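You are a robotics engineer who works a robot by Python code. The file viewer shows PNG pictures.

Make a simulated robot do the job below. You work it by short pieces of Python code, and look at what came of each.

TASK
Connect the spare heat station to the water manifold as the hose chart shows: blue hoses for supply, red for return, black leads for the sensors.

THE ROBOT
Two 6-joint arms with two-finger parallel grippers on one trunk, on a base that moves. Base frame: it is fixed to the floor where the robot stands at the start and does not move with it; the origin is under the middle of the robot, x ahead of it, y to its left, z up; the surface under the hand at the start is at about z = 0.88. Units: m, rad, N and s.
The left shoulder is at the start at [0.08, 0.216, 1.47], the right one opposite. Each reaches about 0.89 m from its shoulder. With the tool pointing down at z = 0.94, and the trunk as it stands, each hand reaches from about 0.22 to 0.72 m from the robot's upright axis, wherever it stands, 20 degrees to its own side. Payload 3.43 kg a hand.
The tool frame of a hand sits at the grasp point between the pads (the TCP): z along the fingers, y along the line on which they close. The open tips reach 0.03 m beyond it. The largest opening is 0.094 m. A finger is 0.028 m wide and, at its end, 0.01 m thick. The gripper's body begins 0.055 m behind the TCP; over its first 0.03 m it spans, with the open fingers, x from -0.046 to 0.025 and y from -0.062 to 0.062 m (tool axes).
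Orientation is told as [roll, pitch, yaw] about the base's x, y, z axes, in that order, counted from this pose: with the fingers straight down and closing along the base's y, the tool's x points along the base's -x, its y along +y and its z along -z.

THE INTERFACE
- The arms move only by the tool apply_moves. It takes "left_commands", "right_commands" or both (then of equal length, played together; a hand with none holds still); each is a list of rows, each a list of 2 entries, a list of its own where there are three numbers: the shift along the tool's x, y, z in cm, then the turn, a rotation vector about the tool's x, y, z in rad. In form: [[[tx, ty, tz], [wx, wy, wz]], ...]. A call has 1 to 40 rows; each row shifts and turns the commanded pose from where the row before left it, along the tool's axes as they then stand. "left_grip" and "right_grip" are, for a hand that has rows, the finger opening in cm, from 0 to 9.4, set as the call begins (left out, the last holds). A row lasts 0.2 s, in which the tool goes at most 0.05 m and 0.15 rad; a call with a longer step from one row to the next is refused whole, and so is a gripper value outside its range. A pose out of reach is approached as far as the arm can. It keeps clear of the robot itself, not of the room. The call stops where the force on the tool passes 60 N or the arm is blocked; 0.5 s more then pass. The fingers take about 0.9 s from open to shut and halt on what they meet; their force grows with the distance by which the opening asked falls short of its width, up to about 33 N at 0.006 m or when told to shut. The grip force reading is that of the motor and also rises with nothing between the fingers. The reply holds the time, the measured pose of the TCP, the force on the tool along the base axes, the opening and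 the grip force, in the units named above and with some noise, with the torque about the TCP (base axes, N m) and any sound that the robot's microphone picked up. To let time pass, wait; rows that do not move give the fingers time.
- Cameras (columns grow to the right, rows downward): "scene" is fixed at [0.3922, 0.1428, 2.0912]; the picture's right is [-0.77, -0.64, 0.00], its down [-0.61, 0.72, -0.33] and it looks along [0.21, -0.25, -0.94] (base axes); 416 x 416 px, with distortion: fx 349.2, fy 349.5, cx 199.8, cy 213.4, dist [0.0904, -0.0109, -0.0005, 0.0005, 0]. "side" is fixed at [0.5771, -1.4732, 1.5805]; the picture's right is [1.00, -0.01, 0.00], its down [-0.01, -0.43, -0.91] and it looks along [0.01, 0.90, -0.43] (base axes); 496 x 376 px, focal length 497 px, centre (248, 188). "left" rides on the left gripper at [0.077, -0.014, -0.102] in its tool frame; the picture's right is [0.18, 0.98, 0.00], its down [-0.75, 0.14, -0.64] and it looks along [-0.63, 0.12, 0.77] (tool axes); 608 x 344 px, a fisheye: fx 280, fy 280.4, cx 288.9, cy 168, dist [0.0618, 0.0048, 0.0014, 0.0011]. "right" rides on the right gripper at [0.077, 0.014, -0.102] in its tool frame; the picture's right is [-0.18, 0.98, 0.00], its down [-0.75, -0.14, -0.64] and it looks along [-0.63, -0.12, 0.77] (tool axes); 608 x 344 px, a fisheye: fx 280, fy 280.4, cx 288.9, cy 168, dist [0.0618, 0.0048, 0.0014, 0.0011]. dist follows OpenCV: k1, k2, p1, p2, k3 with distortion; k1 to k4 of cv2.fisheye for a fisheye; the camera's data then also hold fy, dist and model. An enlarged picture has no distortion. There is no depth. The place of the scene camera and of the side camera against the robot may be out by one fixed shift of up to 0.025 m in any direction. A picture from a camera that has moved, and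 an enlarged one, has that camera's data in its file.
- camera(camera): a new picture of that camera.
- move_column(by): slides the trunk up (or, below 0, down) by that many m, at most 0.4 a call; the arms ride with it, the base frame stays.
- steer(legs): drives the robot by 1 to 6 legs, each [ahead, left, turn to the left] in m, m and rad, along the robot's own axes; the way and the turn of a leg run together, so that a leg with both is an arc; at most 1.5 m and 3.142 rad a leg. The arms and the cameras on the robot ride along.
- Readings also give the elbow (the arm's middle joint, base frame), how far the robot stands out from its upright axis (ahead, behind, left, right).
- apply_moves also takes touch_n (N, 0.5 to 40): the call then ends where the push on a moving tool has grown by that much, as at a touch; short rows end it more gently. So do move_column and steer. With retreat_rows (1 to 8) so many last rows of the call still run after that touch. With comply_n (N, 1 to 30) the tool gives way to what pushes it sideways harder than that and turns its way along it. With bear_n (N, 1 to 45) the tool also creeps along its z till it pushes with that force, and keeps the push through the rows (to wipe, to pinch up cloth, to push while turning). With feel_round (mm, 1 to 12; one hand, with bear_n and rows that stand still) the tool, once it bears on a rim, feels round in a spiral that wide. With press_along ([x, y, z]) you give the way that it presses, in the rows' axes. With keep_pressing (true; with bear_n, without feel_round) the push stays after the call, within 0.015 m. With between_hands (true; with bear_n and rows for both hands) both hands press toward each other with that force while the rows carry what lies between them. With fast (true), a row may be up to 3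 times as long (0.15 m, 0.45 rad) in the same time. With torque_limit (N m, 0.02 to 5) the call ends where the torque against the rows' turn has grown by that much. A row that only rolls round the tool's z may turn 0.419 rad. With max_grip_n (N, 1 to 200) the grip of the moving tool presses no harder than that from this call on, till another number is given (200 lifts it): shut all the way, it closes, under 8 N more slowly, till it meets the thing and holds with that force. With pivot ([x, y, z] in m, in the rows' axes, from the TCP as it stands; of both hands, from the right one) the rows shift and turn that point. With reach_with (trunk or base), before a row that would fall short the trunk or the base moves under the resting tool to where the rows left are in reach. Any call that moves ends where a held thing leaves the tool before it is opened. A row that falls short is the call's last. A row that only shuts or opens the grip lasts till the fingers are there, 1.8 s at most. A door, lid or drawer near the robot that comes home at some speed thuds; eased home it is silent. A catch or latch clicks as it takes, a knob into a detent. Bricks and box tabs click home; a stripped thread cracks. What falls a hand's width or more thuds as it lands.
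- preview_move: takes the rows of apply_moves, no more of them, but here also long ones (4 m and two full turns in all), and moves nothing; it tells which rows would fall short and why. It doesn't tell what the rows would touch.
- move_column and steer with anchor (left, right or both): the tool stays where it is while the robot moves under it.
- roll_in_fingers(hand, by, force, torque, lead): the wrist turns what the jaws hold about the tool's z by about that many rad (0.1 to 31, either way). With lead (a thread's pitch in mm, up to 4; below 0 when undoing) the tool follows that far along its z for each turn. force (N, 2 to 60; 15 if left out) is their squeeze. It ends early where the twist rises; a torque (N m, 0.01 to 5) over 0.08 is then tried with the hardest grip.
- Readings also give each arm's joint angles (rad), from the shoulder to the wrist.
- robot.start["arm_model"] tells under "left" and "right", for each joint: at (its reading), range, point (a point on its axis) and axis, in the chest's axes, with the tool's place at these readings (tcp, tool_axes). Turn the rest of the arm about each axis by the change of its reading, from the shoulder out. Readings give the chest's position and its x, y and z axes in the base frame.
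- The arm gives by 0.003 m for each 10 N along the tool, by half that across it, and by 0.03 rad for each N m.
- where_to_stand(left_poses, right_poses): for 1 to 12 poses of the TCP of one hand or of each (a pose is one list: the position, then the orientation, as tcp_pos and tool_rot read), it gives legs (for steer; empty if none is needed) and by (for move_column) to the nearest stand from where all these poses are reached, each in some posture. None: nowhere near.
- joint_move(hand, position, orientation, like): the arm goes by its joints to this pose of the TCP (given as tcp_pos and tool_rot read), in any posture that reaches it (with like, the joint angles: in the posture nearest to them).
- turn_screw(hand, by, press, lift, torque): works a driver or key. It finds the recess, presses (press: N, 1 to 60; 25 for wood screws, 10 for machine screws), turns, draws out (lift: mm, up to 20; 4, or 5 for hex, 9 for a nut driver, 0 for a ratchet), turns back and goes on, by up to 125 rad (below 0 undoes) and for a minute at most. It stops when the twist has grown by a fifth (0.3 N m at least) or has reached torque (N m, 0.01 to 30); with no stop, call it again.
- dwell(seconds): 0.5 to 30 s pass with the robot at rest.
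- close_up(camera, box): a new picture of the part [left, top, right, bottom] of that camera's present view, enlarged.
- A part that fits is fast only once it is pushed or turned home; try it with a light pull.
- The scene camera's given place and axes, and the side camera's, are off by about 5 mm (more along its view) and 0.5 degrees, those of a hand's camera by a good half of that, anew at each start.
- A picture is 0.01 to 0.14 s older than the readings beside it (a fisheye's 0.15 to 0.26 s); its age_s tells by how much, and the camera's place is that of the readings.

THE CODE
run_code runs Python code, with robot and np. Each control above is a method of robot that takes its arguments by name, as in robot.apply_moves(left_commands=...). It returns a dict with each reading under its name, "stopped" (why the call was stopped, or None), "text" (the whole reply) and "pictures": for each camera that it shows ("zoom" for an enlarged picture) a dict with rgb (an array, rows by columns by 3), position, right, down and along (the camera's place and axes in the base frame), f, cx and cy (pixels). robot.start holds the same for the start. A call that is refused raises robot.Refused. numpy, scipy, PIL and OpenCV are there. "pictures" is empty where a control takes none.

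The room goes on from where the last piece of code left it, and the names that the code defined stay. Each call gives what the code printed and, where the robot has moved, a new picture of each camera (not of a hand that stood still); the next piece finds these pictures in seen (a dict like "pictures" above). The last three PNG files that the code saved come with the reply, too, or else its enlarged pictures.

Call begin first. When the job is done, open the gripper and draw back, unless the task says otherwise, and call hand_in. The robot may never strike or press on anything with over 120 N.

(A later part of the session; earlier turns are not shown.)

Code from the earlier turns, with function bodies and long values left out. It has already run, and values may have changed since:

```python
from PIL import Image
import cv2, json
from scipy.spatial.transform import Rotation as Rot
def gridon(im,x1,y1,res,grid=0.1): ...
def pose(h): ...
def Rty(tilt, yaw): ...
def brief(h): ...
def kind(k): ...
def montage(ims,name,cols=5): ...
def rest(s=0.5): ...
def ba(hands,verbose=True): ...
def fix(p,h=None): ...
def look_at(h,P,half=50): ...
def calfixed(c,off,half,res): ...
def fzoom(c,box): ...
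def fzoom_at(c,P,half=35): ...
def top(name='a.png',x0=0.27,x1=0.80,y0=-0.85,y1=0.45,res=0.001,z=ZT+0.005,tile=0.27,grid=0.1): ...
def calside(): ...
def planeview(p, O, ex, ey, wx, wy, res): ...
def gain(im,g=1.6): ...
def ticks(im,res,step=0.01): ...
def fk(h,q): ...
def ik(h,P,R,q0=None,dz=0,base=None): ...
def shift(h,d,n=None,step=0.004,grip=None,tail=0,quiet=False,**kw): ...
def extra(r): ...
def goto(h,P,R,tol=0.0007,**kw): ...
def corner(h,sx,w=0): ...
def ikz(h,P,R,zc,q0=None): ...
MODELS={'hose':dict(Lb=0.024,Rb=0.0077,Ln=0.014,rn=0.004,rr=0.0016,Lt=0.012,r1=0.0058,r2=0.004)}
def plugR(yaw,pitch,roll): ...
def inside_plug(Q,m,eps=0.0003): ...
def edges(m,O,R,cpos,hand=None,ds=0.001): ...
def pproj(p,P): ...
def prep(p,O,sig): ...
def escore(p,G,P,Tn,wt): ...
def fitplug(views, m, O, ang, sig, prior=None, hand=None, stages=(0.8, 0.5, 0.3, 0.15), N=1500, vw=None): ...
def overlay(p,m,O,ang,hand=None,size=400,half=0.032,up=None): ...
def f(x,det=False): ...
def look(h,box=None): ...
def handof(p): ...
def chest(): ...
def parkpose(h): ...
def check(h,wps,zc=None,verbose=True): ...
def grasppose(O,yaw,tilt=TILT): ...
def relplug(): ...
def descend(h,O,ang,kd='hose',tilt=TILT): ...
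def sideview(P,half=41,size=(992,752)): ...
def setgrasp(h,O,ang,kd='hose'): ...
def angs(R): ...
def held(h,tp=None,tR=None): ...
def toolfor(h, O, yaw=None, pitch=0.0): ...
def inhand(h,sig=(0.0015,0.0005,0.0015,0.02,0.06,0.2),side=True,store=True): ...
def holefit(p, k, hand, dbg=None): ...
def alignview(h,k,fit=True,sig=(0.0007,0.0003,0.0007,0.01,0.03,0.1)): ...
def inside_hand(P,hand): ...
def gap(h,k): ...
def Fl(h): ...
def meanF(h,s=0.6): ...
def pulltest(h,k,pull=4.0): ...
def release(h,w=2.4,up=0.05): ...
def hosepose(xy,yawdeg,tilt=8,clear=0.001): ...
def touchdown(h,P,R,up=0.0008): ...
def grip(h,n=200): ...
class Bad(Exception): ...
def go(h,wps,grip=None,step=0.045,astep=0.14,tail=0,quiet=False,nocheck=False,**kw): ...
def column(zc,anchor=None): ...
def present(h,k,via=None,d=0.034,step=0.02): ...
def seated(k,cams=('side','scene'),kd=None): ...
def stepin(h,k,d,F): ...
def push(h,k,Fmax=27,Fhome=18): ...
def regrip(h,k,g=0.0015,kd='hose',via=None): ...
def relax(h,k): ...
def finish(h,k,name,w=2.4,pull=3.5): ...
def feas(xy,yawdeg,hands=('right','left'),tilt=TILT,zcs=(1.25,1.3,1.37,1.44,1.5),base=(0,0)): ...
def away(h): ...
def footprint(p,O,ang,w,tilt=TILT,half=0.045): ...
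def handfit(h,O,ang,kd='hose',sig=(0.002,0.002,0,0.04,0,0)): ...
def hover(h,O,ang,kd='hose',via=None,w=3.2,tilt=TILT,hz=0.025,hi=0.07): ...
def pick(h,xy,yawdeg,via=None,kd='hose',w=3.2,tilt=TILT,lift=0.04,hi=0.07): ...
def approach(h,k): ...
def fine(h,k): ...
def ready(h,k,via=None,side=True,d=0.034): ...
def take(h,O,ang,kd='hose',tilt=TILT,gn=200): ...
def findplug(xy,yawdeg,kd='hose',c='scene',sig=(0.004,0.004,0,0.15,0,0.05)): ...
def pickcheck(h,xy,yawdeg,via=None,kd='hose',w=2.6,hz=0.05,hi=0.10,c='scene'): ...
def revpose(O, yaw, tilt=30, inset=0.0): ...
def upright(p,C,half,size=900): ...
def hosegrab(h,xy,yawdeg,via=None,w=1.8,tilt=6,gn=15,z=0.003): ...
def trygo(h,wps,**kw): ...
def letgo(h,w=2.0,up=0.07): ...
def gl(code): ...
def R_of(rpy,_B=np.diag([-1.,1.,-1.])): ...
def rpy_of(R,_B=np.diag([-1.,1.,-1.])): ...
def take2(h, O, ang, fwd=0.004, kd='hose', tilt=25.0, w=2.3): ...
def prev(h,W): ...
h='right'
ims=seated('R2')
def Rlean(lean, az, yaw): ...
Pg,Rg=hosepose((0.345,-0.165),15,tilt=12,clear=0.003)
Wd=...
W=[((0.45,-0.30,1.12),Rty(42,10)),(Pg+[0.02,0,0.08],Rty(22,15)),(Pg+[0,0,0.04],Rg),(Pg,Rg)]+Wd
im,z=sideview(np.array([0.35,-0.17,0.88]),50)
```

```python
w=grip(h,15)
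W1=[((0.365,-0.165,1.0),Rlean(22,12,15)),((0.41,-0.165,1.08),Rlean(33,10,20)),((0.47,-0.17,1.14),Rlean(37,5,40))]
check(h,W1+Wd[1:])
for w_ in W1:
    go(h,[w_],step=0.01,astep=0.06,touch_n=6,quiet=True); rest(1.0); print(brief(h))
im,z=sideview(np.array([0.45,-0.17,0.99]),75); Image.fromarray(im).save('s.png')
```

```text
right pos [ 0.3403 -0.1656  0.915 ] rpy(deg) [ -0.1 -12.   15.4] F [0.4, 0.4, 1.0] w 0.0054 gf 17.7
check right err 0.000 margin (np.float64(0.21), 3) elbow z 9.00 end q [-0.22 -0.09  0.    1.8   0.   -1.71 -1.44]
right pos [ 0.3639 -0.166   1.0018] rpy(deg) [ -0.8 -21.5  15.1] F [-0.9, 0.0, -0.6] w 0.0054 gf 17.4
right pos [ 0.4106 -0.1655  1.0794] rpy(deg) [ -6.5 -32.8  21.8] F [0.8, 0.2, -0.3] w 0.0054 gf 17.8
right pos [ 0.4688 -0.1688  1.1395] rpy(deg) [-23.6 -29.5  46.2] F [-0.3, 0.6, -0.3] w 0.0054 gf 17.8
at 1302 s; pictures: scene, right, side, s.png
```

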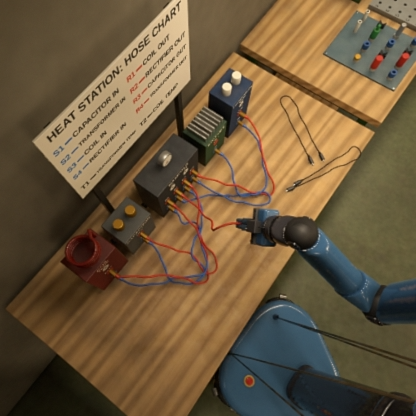

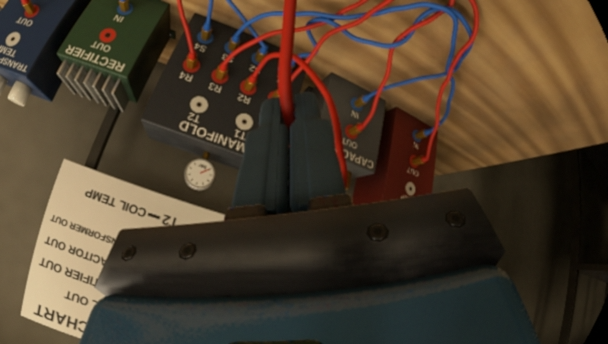

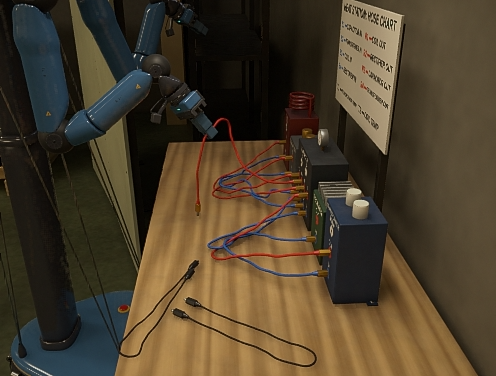

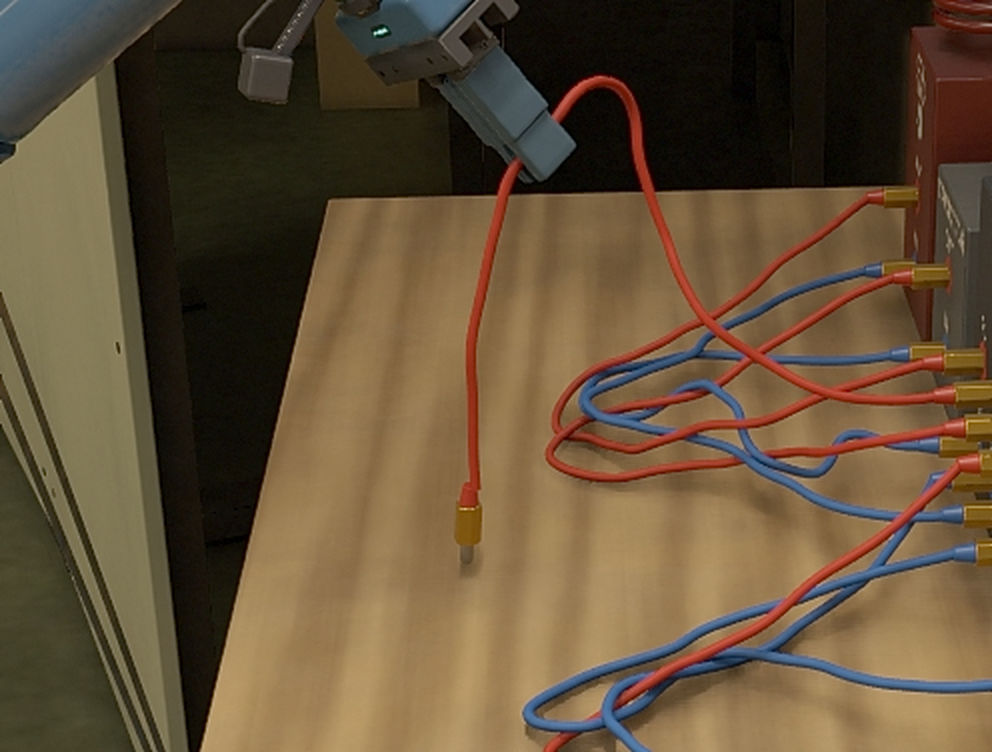

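```python
W2=[((0.455,-0.22,1.145),Rlean(37,0,70)),((0.43,-0.275,1.145),Rlean(37,-5,95)),((0.43,-0.26,1.125),Rlean(33,-5,98)),((0.425,-0.21,1.085),Rlean(26,0,98))]
check(h,W2)
for w_ in W2:
    go(h,[w_],step=0.01,astep=0.07,touch_n=5,quiet=True); rest(1.0); print(brief(h))
im,z=sideview(np.array([0.45,-0.22,0.97]),75); Image.fromarray(im).save('s.png')
zs=fzoom_at('scene',np.array([0.45,-0.25,0.9]),55); Image.fromarray(cv2.resize(zs['rgb'],(700,700))).save('a.png')
```

```text
check right err 0.000 margin (np.float64(0.11), 3) elbow z 9.00 end q [-0.02 -0.2   0.    2.32 -0.01 -1.66 -1.69]
right pos [ 0.4561 -0.2196  1.1457] rpy(deg) [-35.1 -12.   73.9] F [-0.9, -0.1, -0.2] w 0.0054 gf 17.5
right pos [ 0.4293 -0.2754  1.1448] rpy(deg) [-36.6   6.2  93. ] F [-0.3, -0.5, 0.4] w 0.0054 gf 17.3
right pos [ 0.4275 -0.2586  1.1255] rpy(deg) [-32.6   6.9  95.9] F [1.0, 0.6, -2.0] w 0.0054 gf 17.5
right pos [ 0.4259 -0.2113  1.0846] rpy(deg) [-25.7   3.8  97.1] F [0.3, 0.3, -0.2] w 0.0054 gf 17.6
at 1320 s; pictures: scene, right, side, s.png, a.png
```

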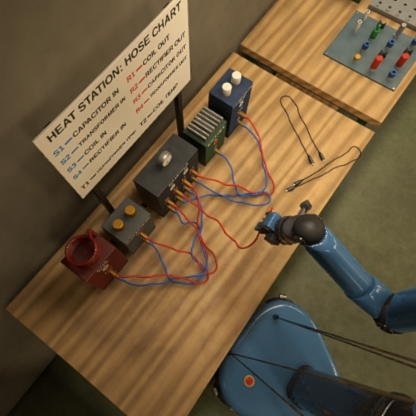

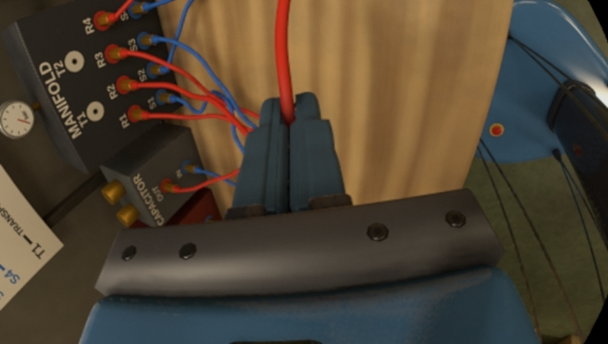

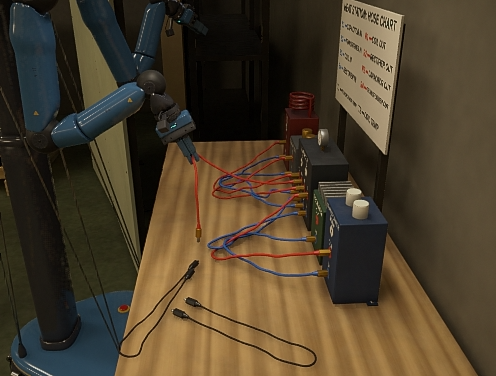

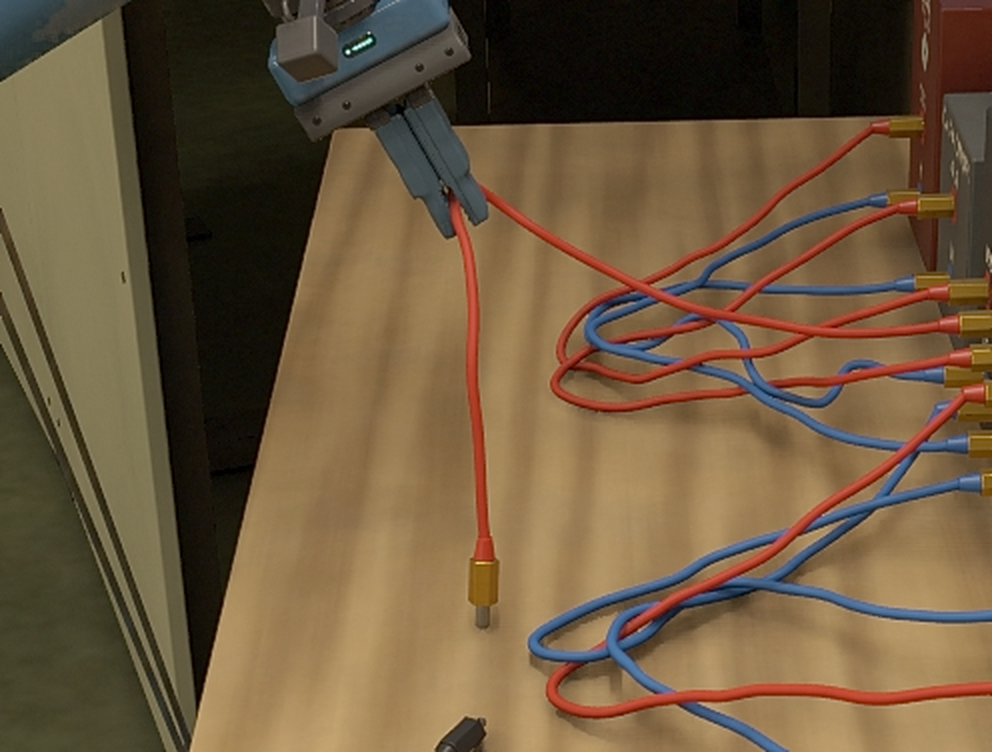

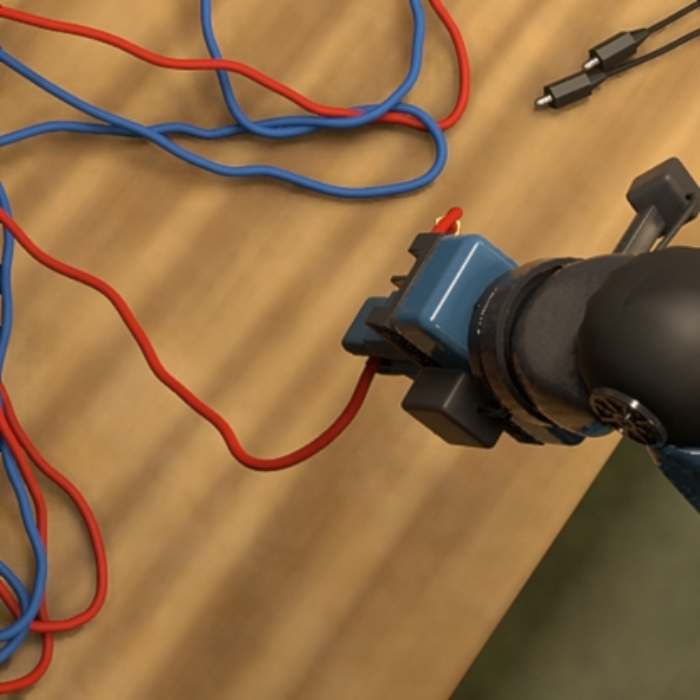

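```python
W3=[((0.415,-0.165,1.04),Rlean(18,0,98)),((0.405,-0.13,0.98),Rlean(8,0,98)),((0.398,-0.112,0.935),Rlean(0,0,98)),((0.398,-0.11,0.915),Rlean(0,0,98))]
check(h,W3)
for w_ in W3:
    go(h,[w_],step=0.008,astep=0.05,touch_n=5,quiet=True); rest(0.7); print(brief(h))
zs=fzoom_at('scene',np.array([0.45,-0.25,0.9]),55)
i1=cv2.resize(zs['rgb'],(700,700))
im,z=sideview(np.array([0.45,-0.22,0.92]),65); Image.fromarray(im).save('s.png')
Image.fromarray(i1).save('a.png')
```

```text
check right err 0.000 margin (np.float64(0.3), 5) elbow z 9.00 end q [-0.32 -0.06  0.    1.7   0.   -1.64 -1.39]
right pos [ 0.4151 -0.1661  1.04  ] rpy(deg) [-17.6   2.4  97.7] F [-0.8, 0.3, -0.8] w 0.0054 gf 17.5
right pos [ 0.4061 -0.1288  0.9808] rpy(deg) [-8.3  1.  97.8] F [0.1, -0.2, 0.0] w 0.0054 gf 17.7
right pos [ 0.3962 -0.1126  0.9342] rpy(deg) [ 0.1  0.  98.4] F [0.4, -0.4, 0.1] w 0.0054 gf 17.9
right pos [ 0.3972 -0.1109  0.916 ] rpy(deg) [ 0.1  0.  97.7] F [1.8, -0.1, -0.4] w 0.0054 gf 17.7
at 1333 s; pictures: scene, right, side, s.png, a.png
```

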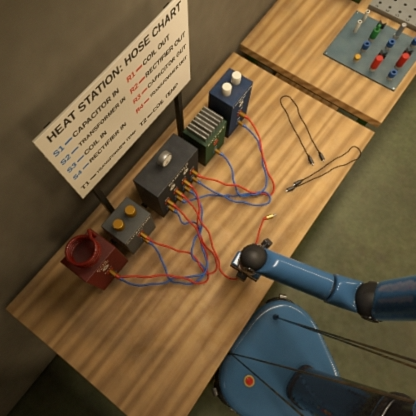

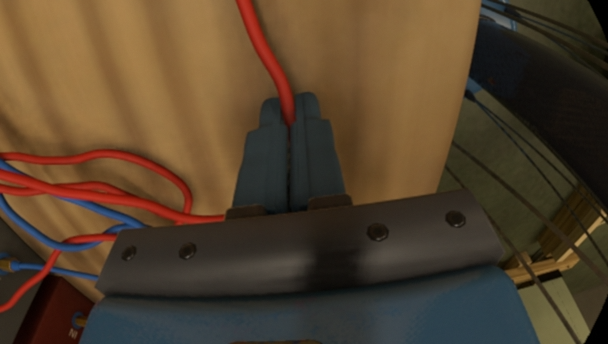

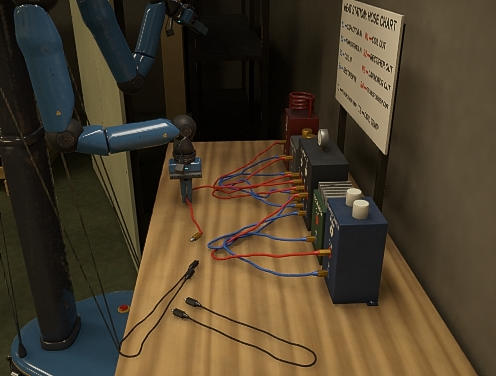

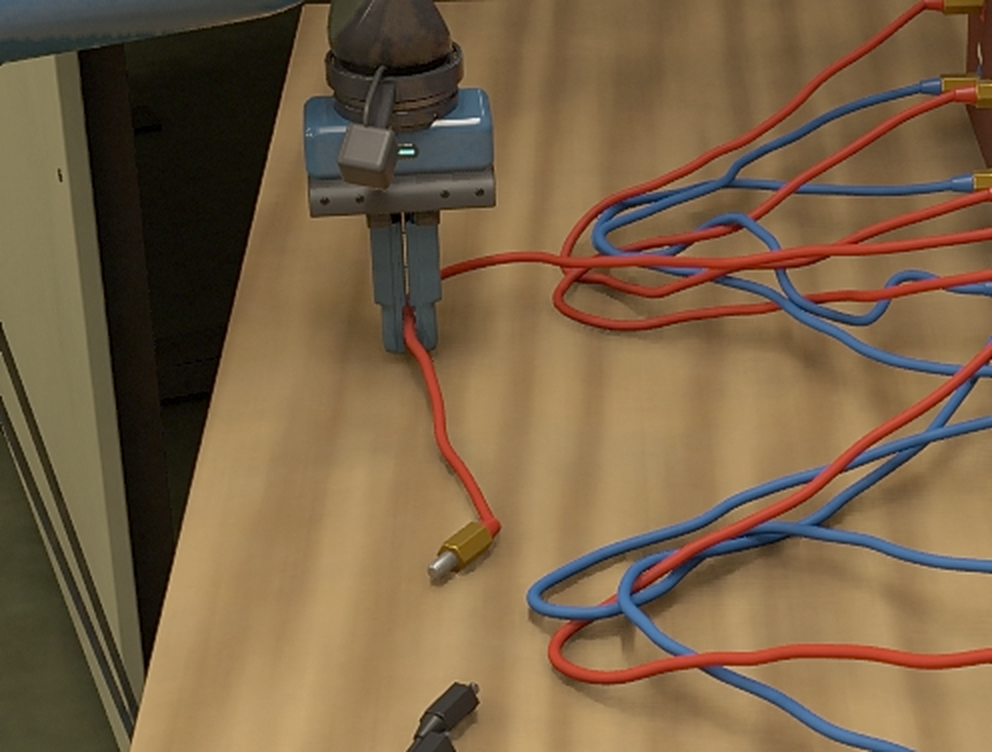

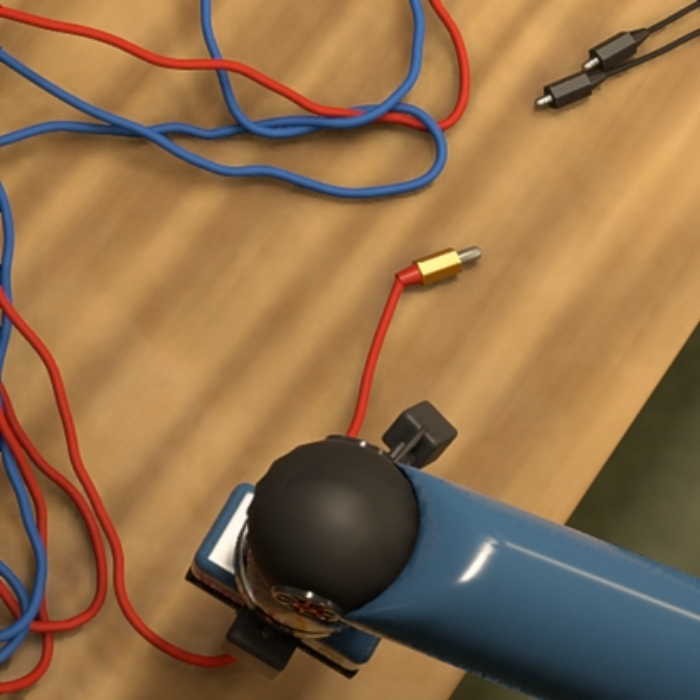

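```python
go(h,[((0.402,-0.06,0.916),Rlean(0,0,92))],step=0.006,astep=0.05,touch_n=5); rest()
letgo(h,w=2.2,up=0.045); rest()
go(h,[((0.46,-0.15,1.06),Rlean(25,0,60)),((0.48,-0.35,1.14),Rty(42,0)),((0.48,-0.45,1.26),Rty(48,-20)),parkpose(h)],quiet=True); rest()
top('t.png',0.25,0.80,-0.55,0.15,res=0.0007)
im,z=sideview(np.array([0.45,-0.22,0.92]),65); Image.fromarray(im).save('s.png')
```

```text
right pos [ 0.403  -0.0587  0.9154] rpy(deg) [ 0.2  0.1 92.4] F [1.1, 0.1, 0.1] w 0.0054 gf 17.9 | err mm [ 1.   1.3 -0.6]
at 1344 s; pictures: scene, right, side, t.png, s.png
```

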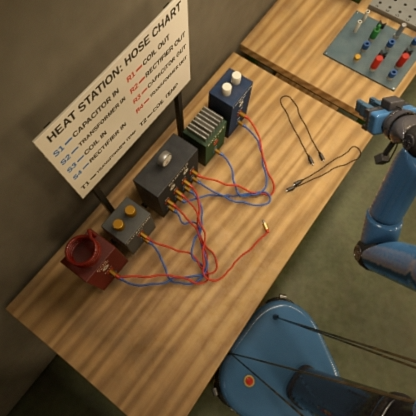

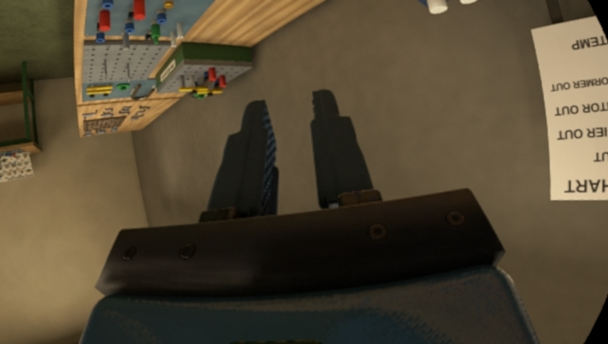

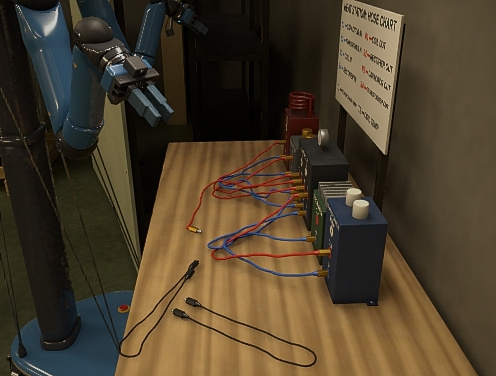

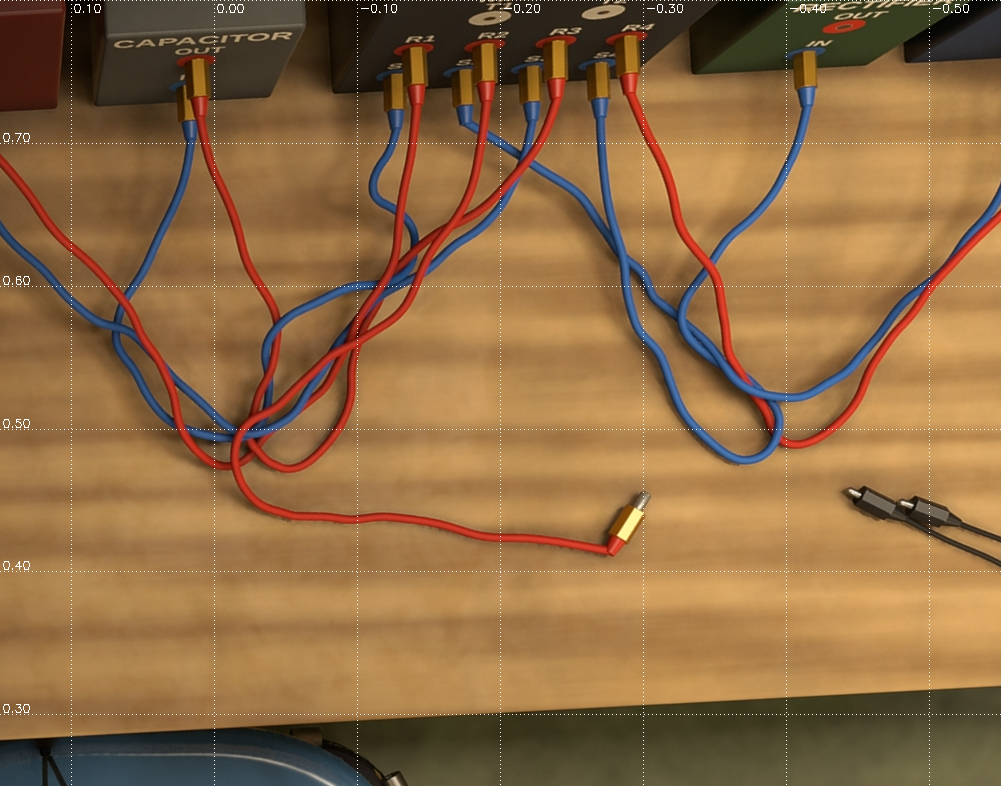

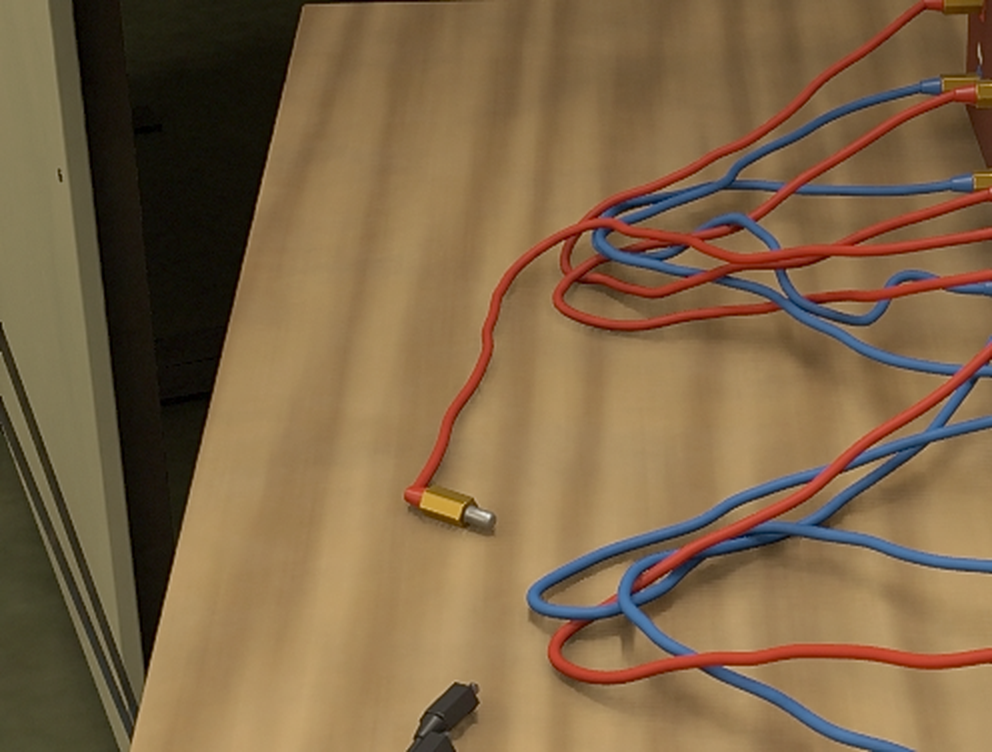

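```python
column(1.42); rest()
ims0=pick(h,(0.435,-0.291),-33,via=[((0.50,-0.38,1.12),Rty(42,-10)),((0.45,-0.30,1.02),Rty(32,-25))],w=2.7)
rest()
for tgt,yw in (((0.50,-0.34,0.99),-25),((0.60,-0.39,1.01),-10)):
    P,R=toolfor(h,np.array(tgt),yaw=np.radians(yw))
    go(h,[(P,R)],step=0.012,astep=0.08,touch_n=7,quiet=True); rest(); print(tgt,meanF(h))
column(1.38,anchor='right'); rest()
ims=ready(h,'recO'); print(meanF(h))
montage([cv2.resize(i,(400,400)) for i in ims0]+ims,'a.png',4)
im,z=sideview(np.array([0.58,-0.28,0.93]),65); Image.fromarray(im).save('s.png')
```

```text
chest 1.4244 None []
plug [ 0.4432 -0.2951  0.8865] [-32.8   0.   -0.7] score 0.66
hand fit [ 0.443  -0.2931  0.8865] [-32.5   0.   -0.7] score 0.62 moved [-0.3  2.   0. ]
touch z-P -1.0 mm [-0.2, -0.5, -0.2]
hand fit [ 0.4428 -0.2924  0.8859] [-32.7  -1.1   0.2] score 0.64 moved [-0.1  0.7 -0.6]
dz -0.4; to go along -0.9, left 0.2 mm; yaw off -0.1
right pos [ 0.4219 -0.2784  0.9138] rpy(deg) [  0.3 -25.  -32.4] F [-0.7, -0.2, 0.1] w 0.0145 gf 33.2
grasp O tool [-11.    0.   35.9]
(0.5, -0.34, 0.99) [-0.6 -0.9 -0.5]
(0.6, -0.39, 1.01) [ 0.   0.  -0.7]
chest 1.3817 None []
right pos [ 0.6917 -0.4004  1.0016] rpy(deg) [  0.1 -25.7   3. ] F [0.0, 0.6, -0.2] w 0.0145 gf 32.7
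guess score 0.00 O tool [-11.    0.   35.9] tip tool [-23.6   0.   42. ] ang [ 3.  -0.4  0.2] tip [ 0.7303 -0.3982  0.9739]
hand score 0.72 O tool [-13.    0.2  37.4] tip tool [-25.7   0.2  43.3] ang [3.1 1.1 0.8] tip [ 0.7328 -0.3979  0.9737]
side score 0.75 O tool [-12.5   0.2  36.2] tip tool [-25.1   0.2  42.1] ang [3.1 0.6 0.2] tip [ 0.7318 -0.3979  0.9745]
front face ahead of TCP 27.9 mm
 hole score 0.82 vis 0.31 off map (left -0.2, up -0.3); tip->hole: ahead 19.2 left -0.4 up 0.4 mm; yaw 0.1 pitch 1.1
 hole score 0.84 vis 0.19 off map (left -0.7, up -1.4); tip->hole: ahead 3.8 left 0.2 up -0.5 mm; yaw 0.1 pitch 1.1
[-0.5 -0.5 -1. ]
at 1377 s; pictures: scene, right, left, side, a.png, s.png
```

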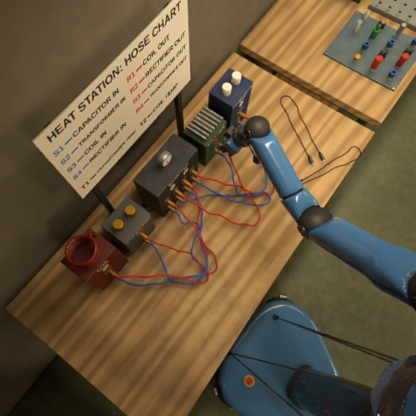

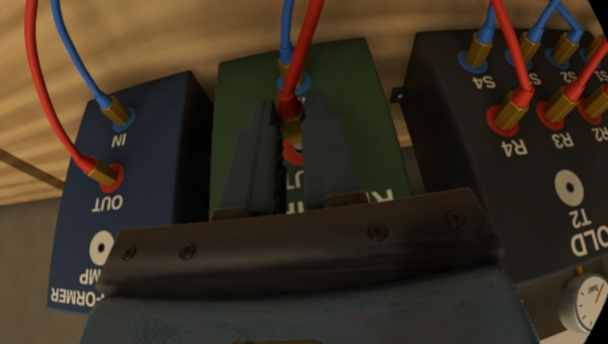

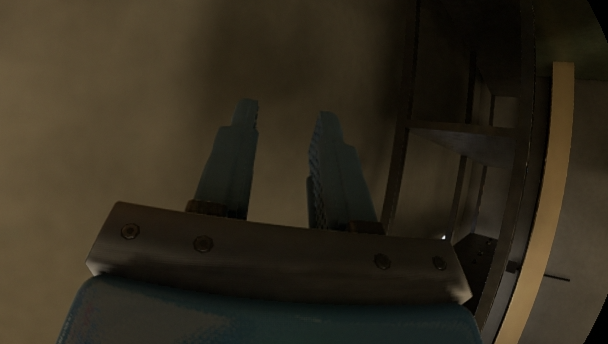

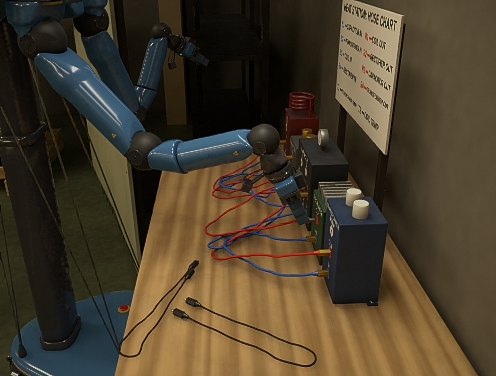

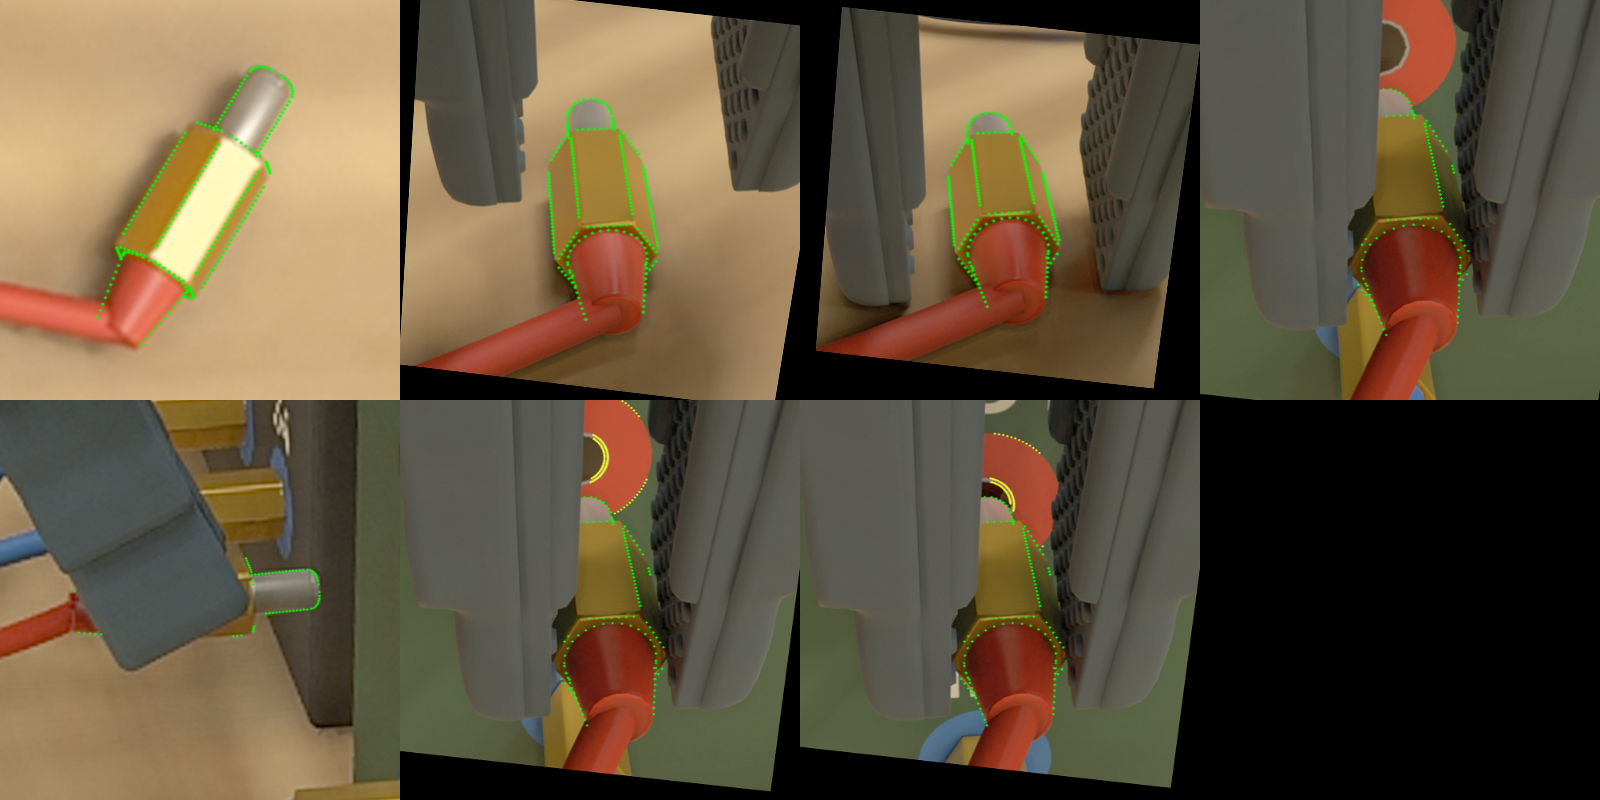

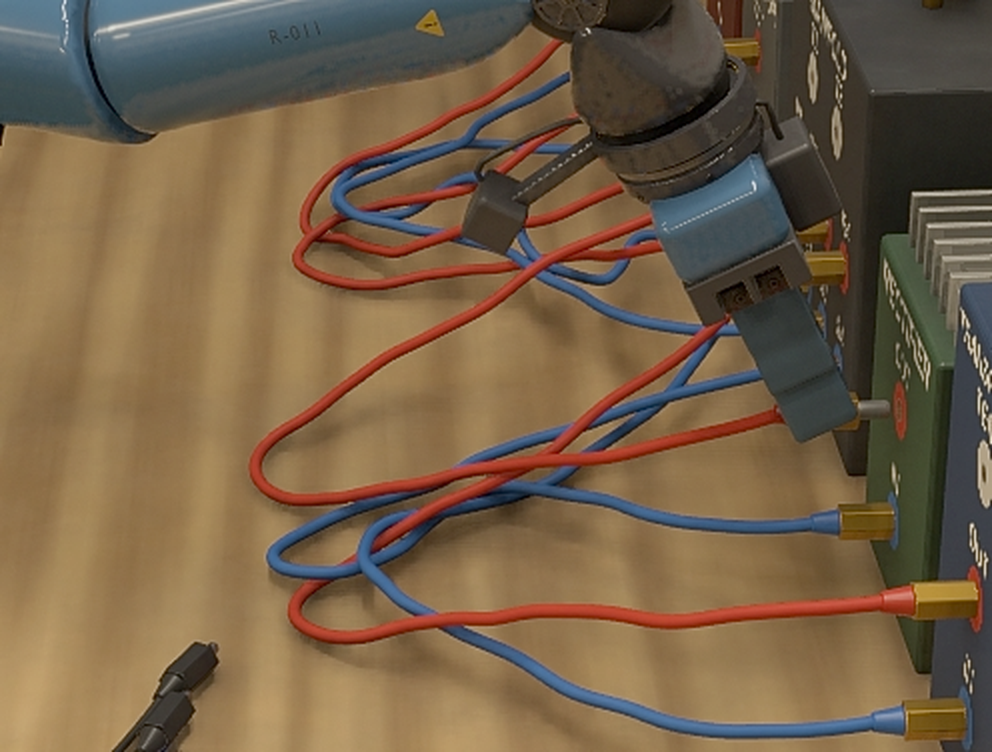

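```python
im=finish(h,'recO','red 1')
away(h)
ims=seated('recO'); seated('R2')
column(1.50); rest()
a_=top(None,0.30,0.75,-0.85,-0.38,res=0.0005,tile=0.16)
Image.fromarray(gridon(a_,0.75,-0.38,0.0005,0.05)).save('t.png')
res=0.0001
zz=[ticks(gain(planeview(fzoom_at('scene',np.array([x_,y_,0.886]),35),np.array([x_,y_,0.886]),np.array([0,-1.,0]),np.array([1.,0,0]),0.045,0.045,res),1.6),res) for x_,y_ in ((0.445,-0.48),(0.45,-0.625))]
montage(zz,'b.png',2)
montage([im]+[cv2.resize(i,(400,400)) for i in ims],'a.png',3)
```

```text
in: gap 10.8 [-1.8  0.6 -1.9] 
  push: gap 8.1 [-5.3  0.8 -2.6] 
  push: gap 5.1 [-5.7 -0.  -2.2] 
  push: gap 4.3 [-8.4  0.1 -1.5] 
  push: gap 4.1 [-13.7   2.   -0.3] 
  push: gap -0.4 [-9.7  1.9 -2.2] ['heard: snap']
  push: gap -1.1 [-13.7   1.5  -1.4] 
  push: gap -1.2 [-18.2   1.9  -1.7] 
  push: gap -1.3 [-21.5   2.1  -1.5] 
  pull: gap -1.4 [-11.9  -0.2  -1.4]
  pull: gap -1.5 [-1.7 -0.8 -1.7]
  pull: gap -1.5 [ 2.3 -0.  -1.3]
  pull: gap -1.4 [ 3.8  1.2 -2.5]
  relaxed: gap -1.4 [ 1.8 -2.3  1. ]
right pos [ 0.6949 -0.3998  1.0508] rpy(deg) [ -0.2 -26.4   3.1] F [0.0, 0.8, -0.9] w 0.0236 gf 0.1 | err mm [-0.1 -0.5 -1.3]
recO side gap -0.3 pitch 1.4 sc 0.55 | scene gap -0.3 pitch -0.6 sc 0.60
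R2 side gap 0.2 pitch -0.4 sc 0.52 | scene gap 0.4 pitch -0.6 sc 0.60
chest 1.4977 None []
at 1406 s; pictures: scene, right, left, side, t.png, b.png, a.png
```

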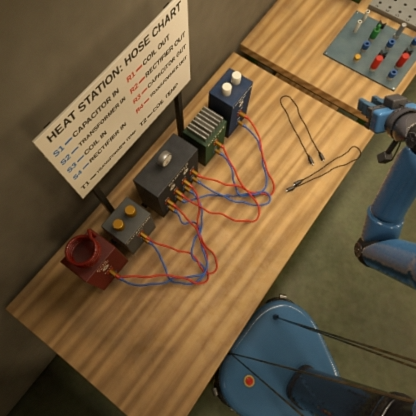

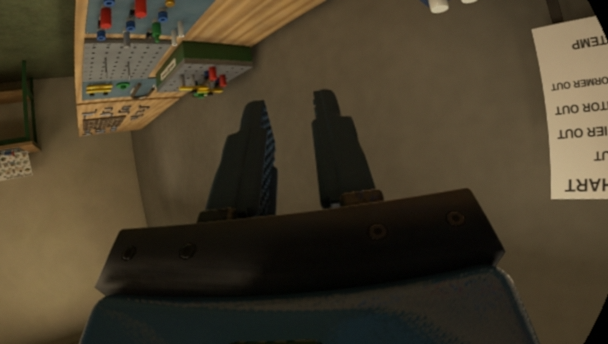

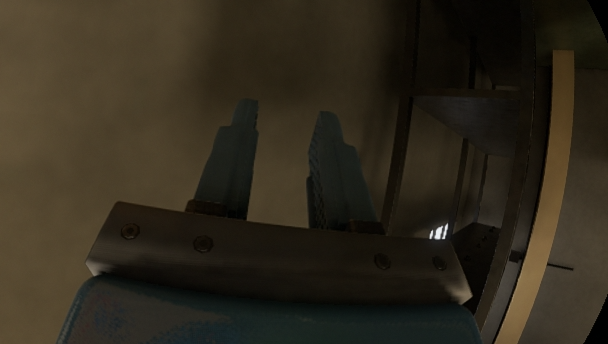

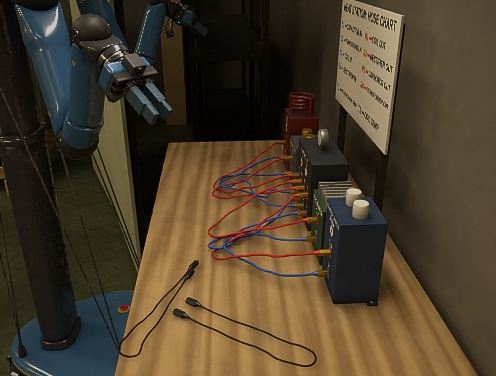

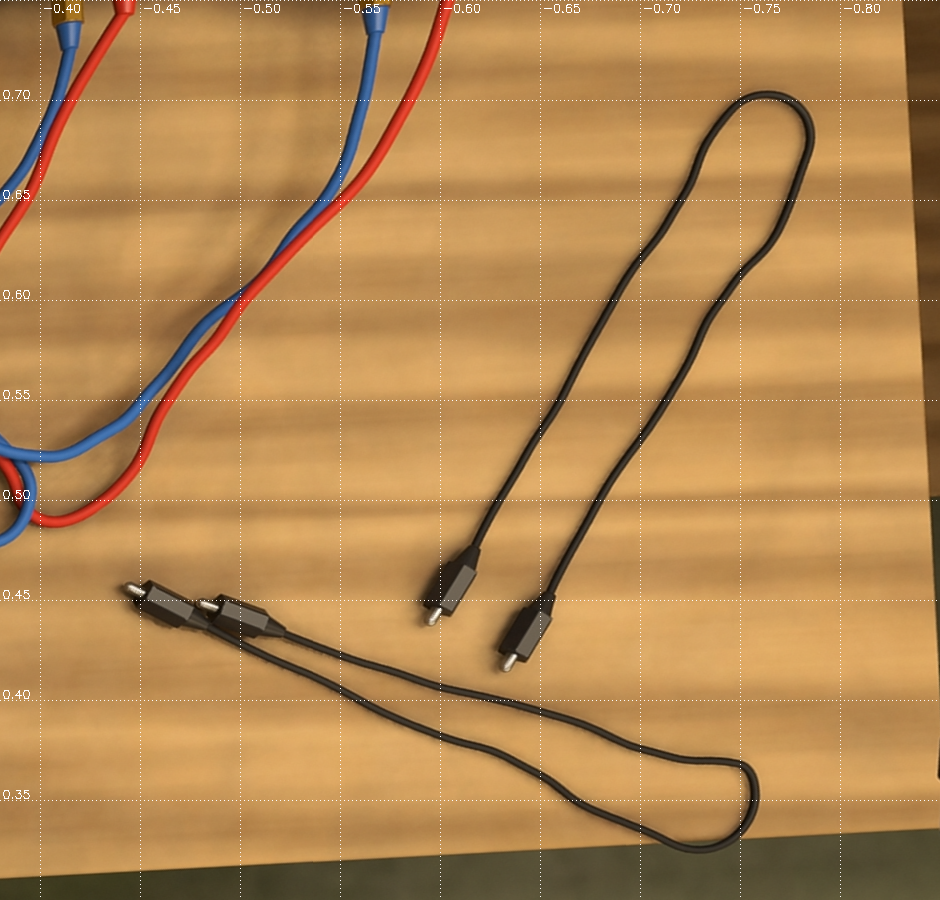

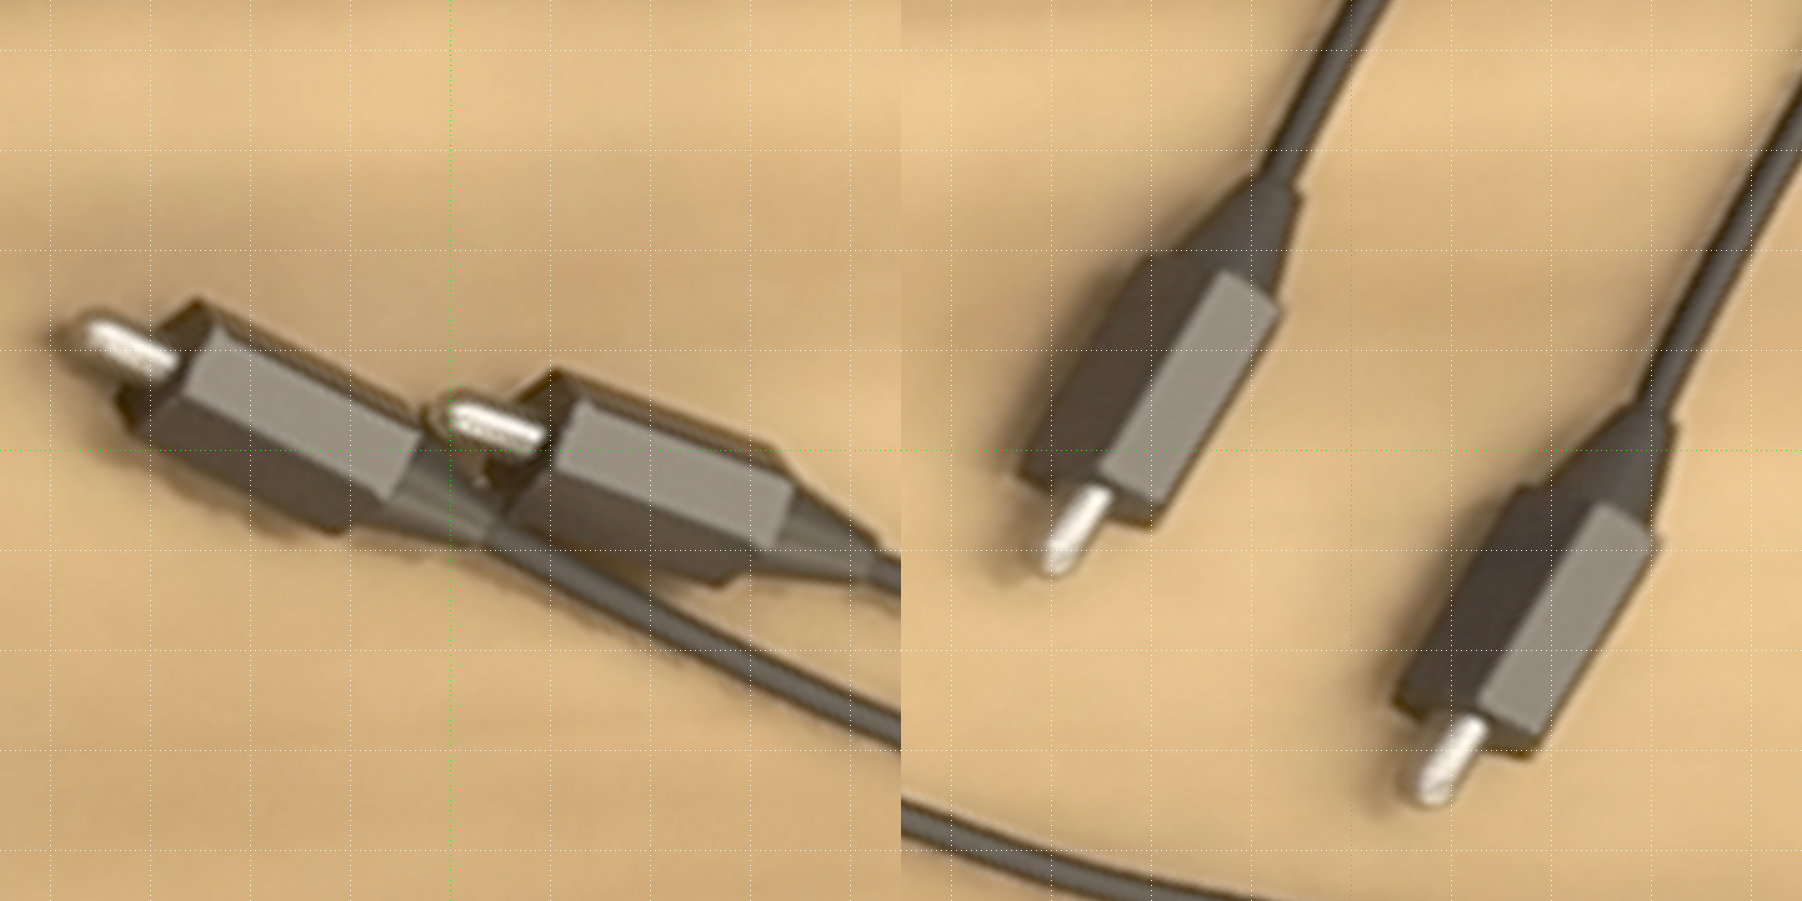

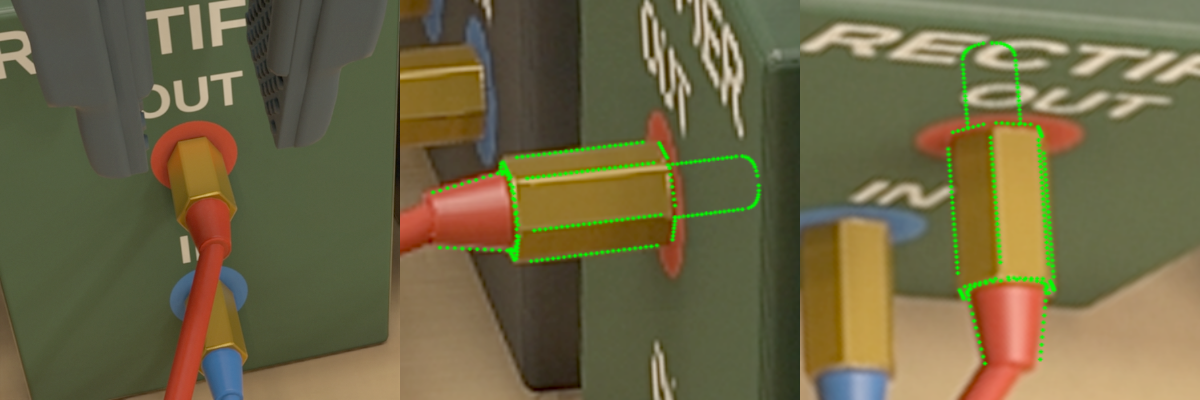

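```python
MODELS['lead']=dict(Lb=0.023,Rb=0.0075,Ln=0.012,rn=0.003,rr=0.002,Lt=0.012,r1=0.0055,r2=0.003)
feas((0.449,-0.463),65,hands=('right',)); feas((0.441,-0.501),73,hands=('right',)); feas((0.48,-0.60),80,hands=('right',)); feas((0.455,-0.635),80,hands=('right',)); feas((0.40,-0.38),70,hands=('right',))
Oa,aa,ia=findplug((0.449,-0.463),64,'lead'); Ob,ab,ib=findplug((0.441,-0.501),72,'lead')
Oc,ac,ic=findplug((0.456,-0.606),149,'lead'); Od,ad,id_=findplug((0.434,-0.644),149,'lead')
montage([ia,ib,ic,id_],'a.png',4)
```

```text
right (0.449, -0.463) 65 1.25:-0.28/-0.41 1.30:-0.17/-0.30 1.37:0.01/-0.14 1.44:0.21/0.04 1.50:0.39/0.21
right (0.441, -0.501) 73 1.25:-0.31/-0.43 1.30:-0.19/-0.33 1.37:-0.01/-0.17 1.44:0.19/0.01 1.50:0.39/0.19
right (0.48, -0.6) 80 1.25:-0.11/-0.24 1.30:0.02/-0.14 1.37:0.26/0.05 1.44:-9.00/0.17 1.50:-9.00/-9.00
right (0.455, -0.635) 80 1.25:-0.08/-0.22 1.30:0.06/-0.11 1.37:-9.00/0.09 1.44:-9.00/-9.00 1.50:-9.00/-9.00
right (0.4, -0.38) 70 1.25:-0.39/-0.53 1.30:-0.26/-0.42 1.37:-0.07/-0.24 1.44:0.12/-0.05 1.50:0.29/0.12
plug [ 0.4537 -0.4512  0.8862] [62.3  0.   1. ] score 0.64
plug [ 0.446  -0.4878  0.8862] [69.9  0.   0.5] score 0.66
plug [ 0.4462 -0.5983  0.8862] [146.3   0.    0.4] score 0.58
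plug [ 0.4234 -0.6358  0.8862] [146.2   0.    0.9] score 0.59
at 1406 s; pictures: a.png
```

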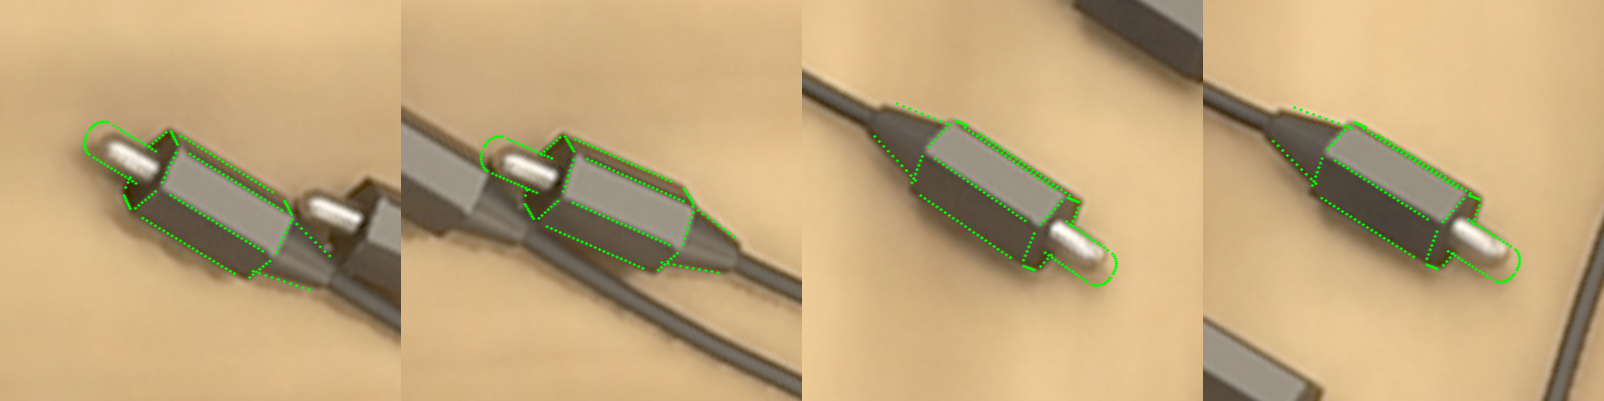

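```python
h='right'
zsc=fzoom_at('scene',Oa-[0.005,0.012,0],35); zsi=fzoom_at('side',Oa-[0.005,0.012,0],41)
zsc2=fzoom_at('scene',Oc,35); zsi2=fzoom_at('side',Oc,41)
P,R=grasppose(Oa,aa[0])
go(h,[((0.47,-0.47,1.12),Rty(40,10)),(P+[0,0,0.08],R),(P+[0,0,0.035],R)],grip=3.4,quiet=True,step=0.035); rest()
ph=look_at(h,Oa-[0.005,0.012,0],55)
import itertools
def fitsc(m_,views_,O_,a_,sig=(0.0012,0.001,0.0003,0.02,0,0.04),N=400):
    return [fitplug([v_],m_,O_,a_,sig,hand=handof(v_) if 'tp' in v_ and v_ is ph else None,stages=(0.5,0.3,0.2),N=N) for v_ in views_]
m_=dict(Lb=0.024,Rb=0.0079,Ln=0.011,rn=0.0027,rr=0.002,Lt=0.012,r1=0.0058,r2=0.0028)
Oh_,ah_,s_=fitplug([ph],m_,Oa,aa,(0.002,0.002,0.0003,0.04,0,0.05),hand=handof(ph)); print(Oh_,ah_,s_)
starts=[(ph,Oh_,ah_),(zsc,Oa,aa),(zsi,Oa,aa),(zsc2,Oc,ac),(zsi2,Oc,ac)]
starts=[(v_,*fitplug([v_],m_,O_,a_,(0.002,0.002,0.0003,0.04,0,0.05),hand=handof(v_) if v_ is ph else None)[:2]) for v_,O_,a_ in starts]
montage([cv2.resize(gain(overlay(v_,m_,O_,a_,handof(v_) if v_ is ph else None,size=600,half=0.03),1.2),(600,600)) for v_,O_,a_ in starts],'a.png',3)
```

```text
[ 0.4543 -0.4511  0.886 ] [1.1118 0.     0.0194] 0.5524678517349196
at 1410 s; pictures: scene, right, side, a.png
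```

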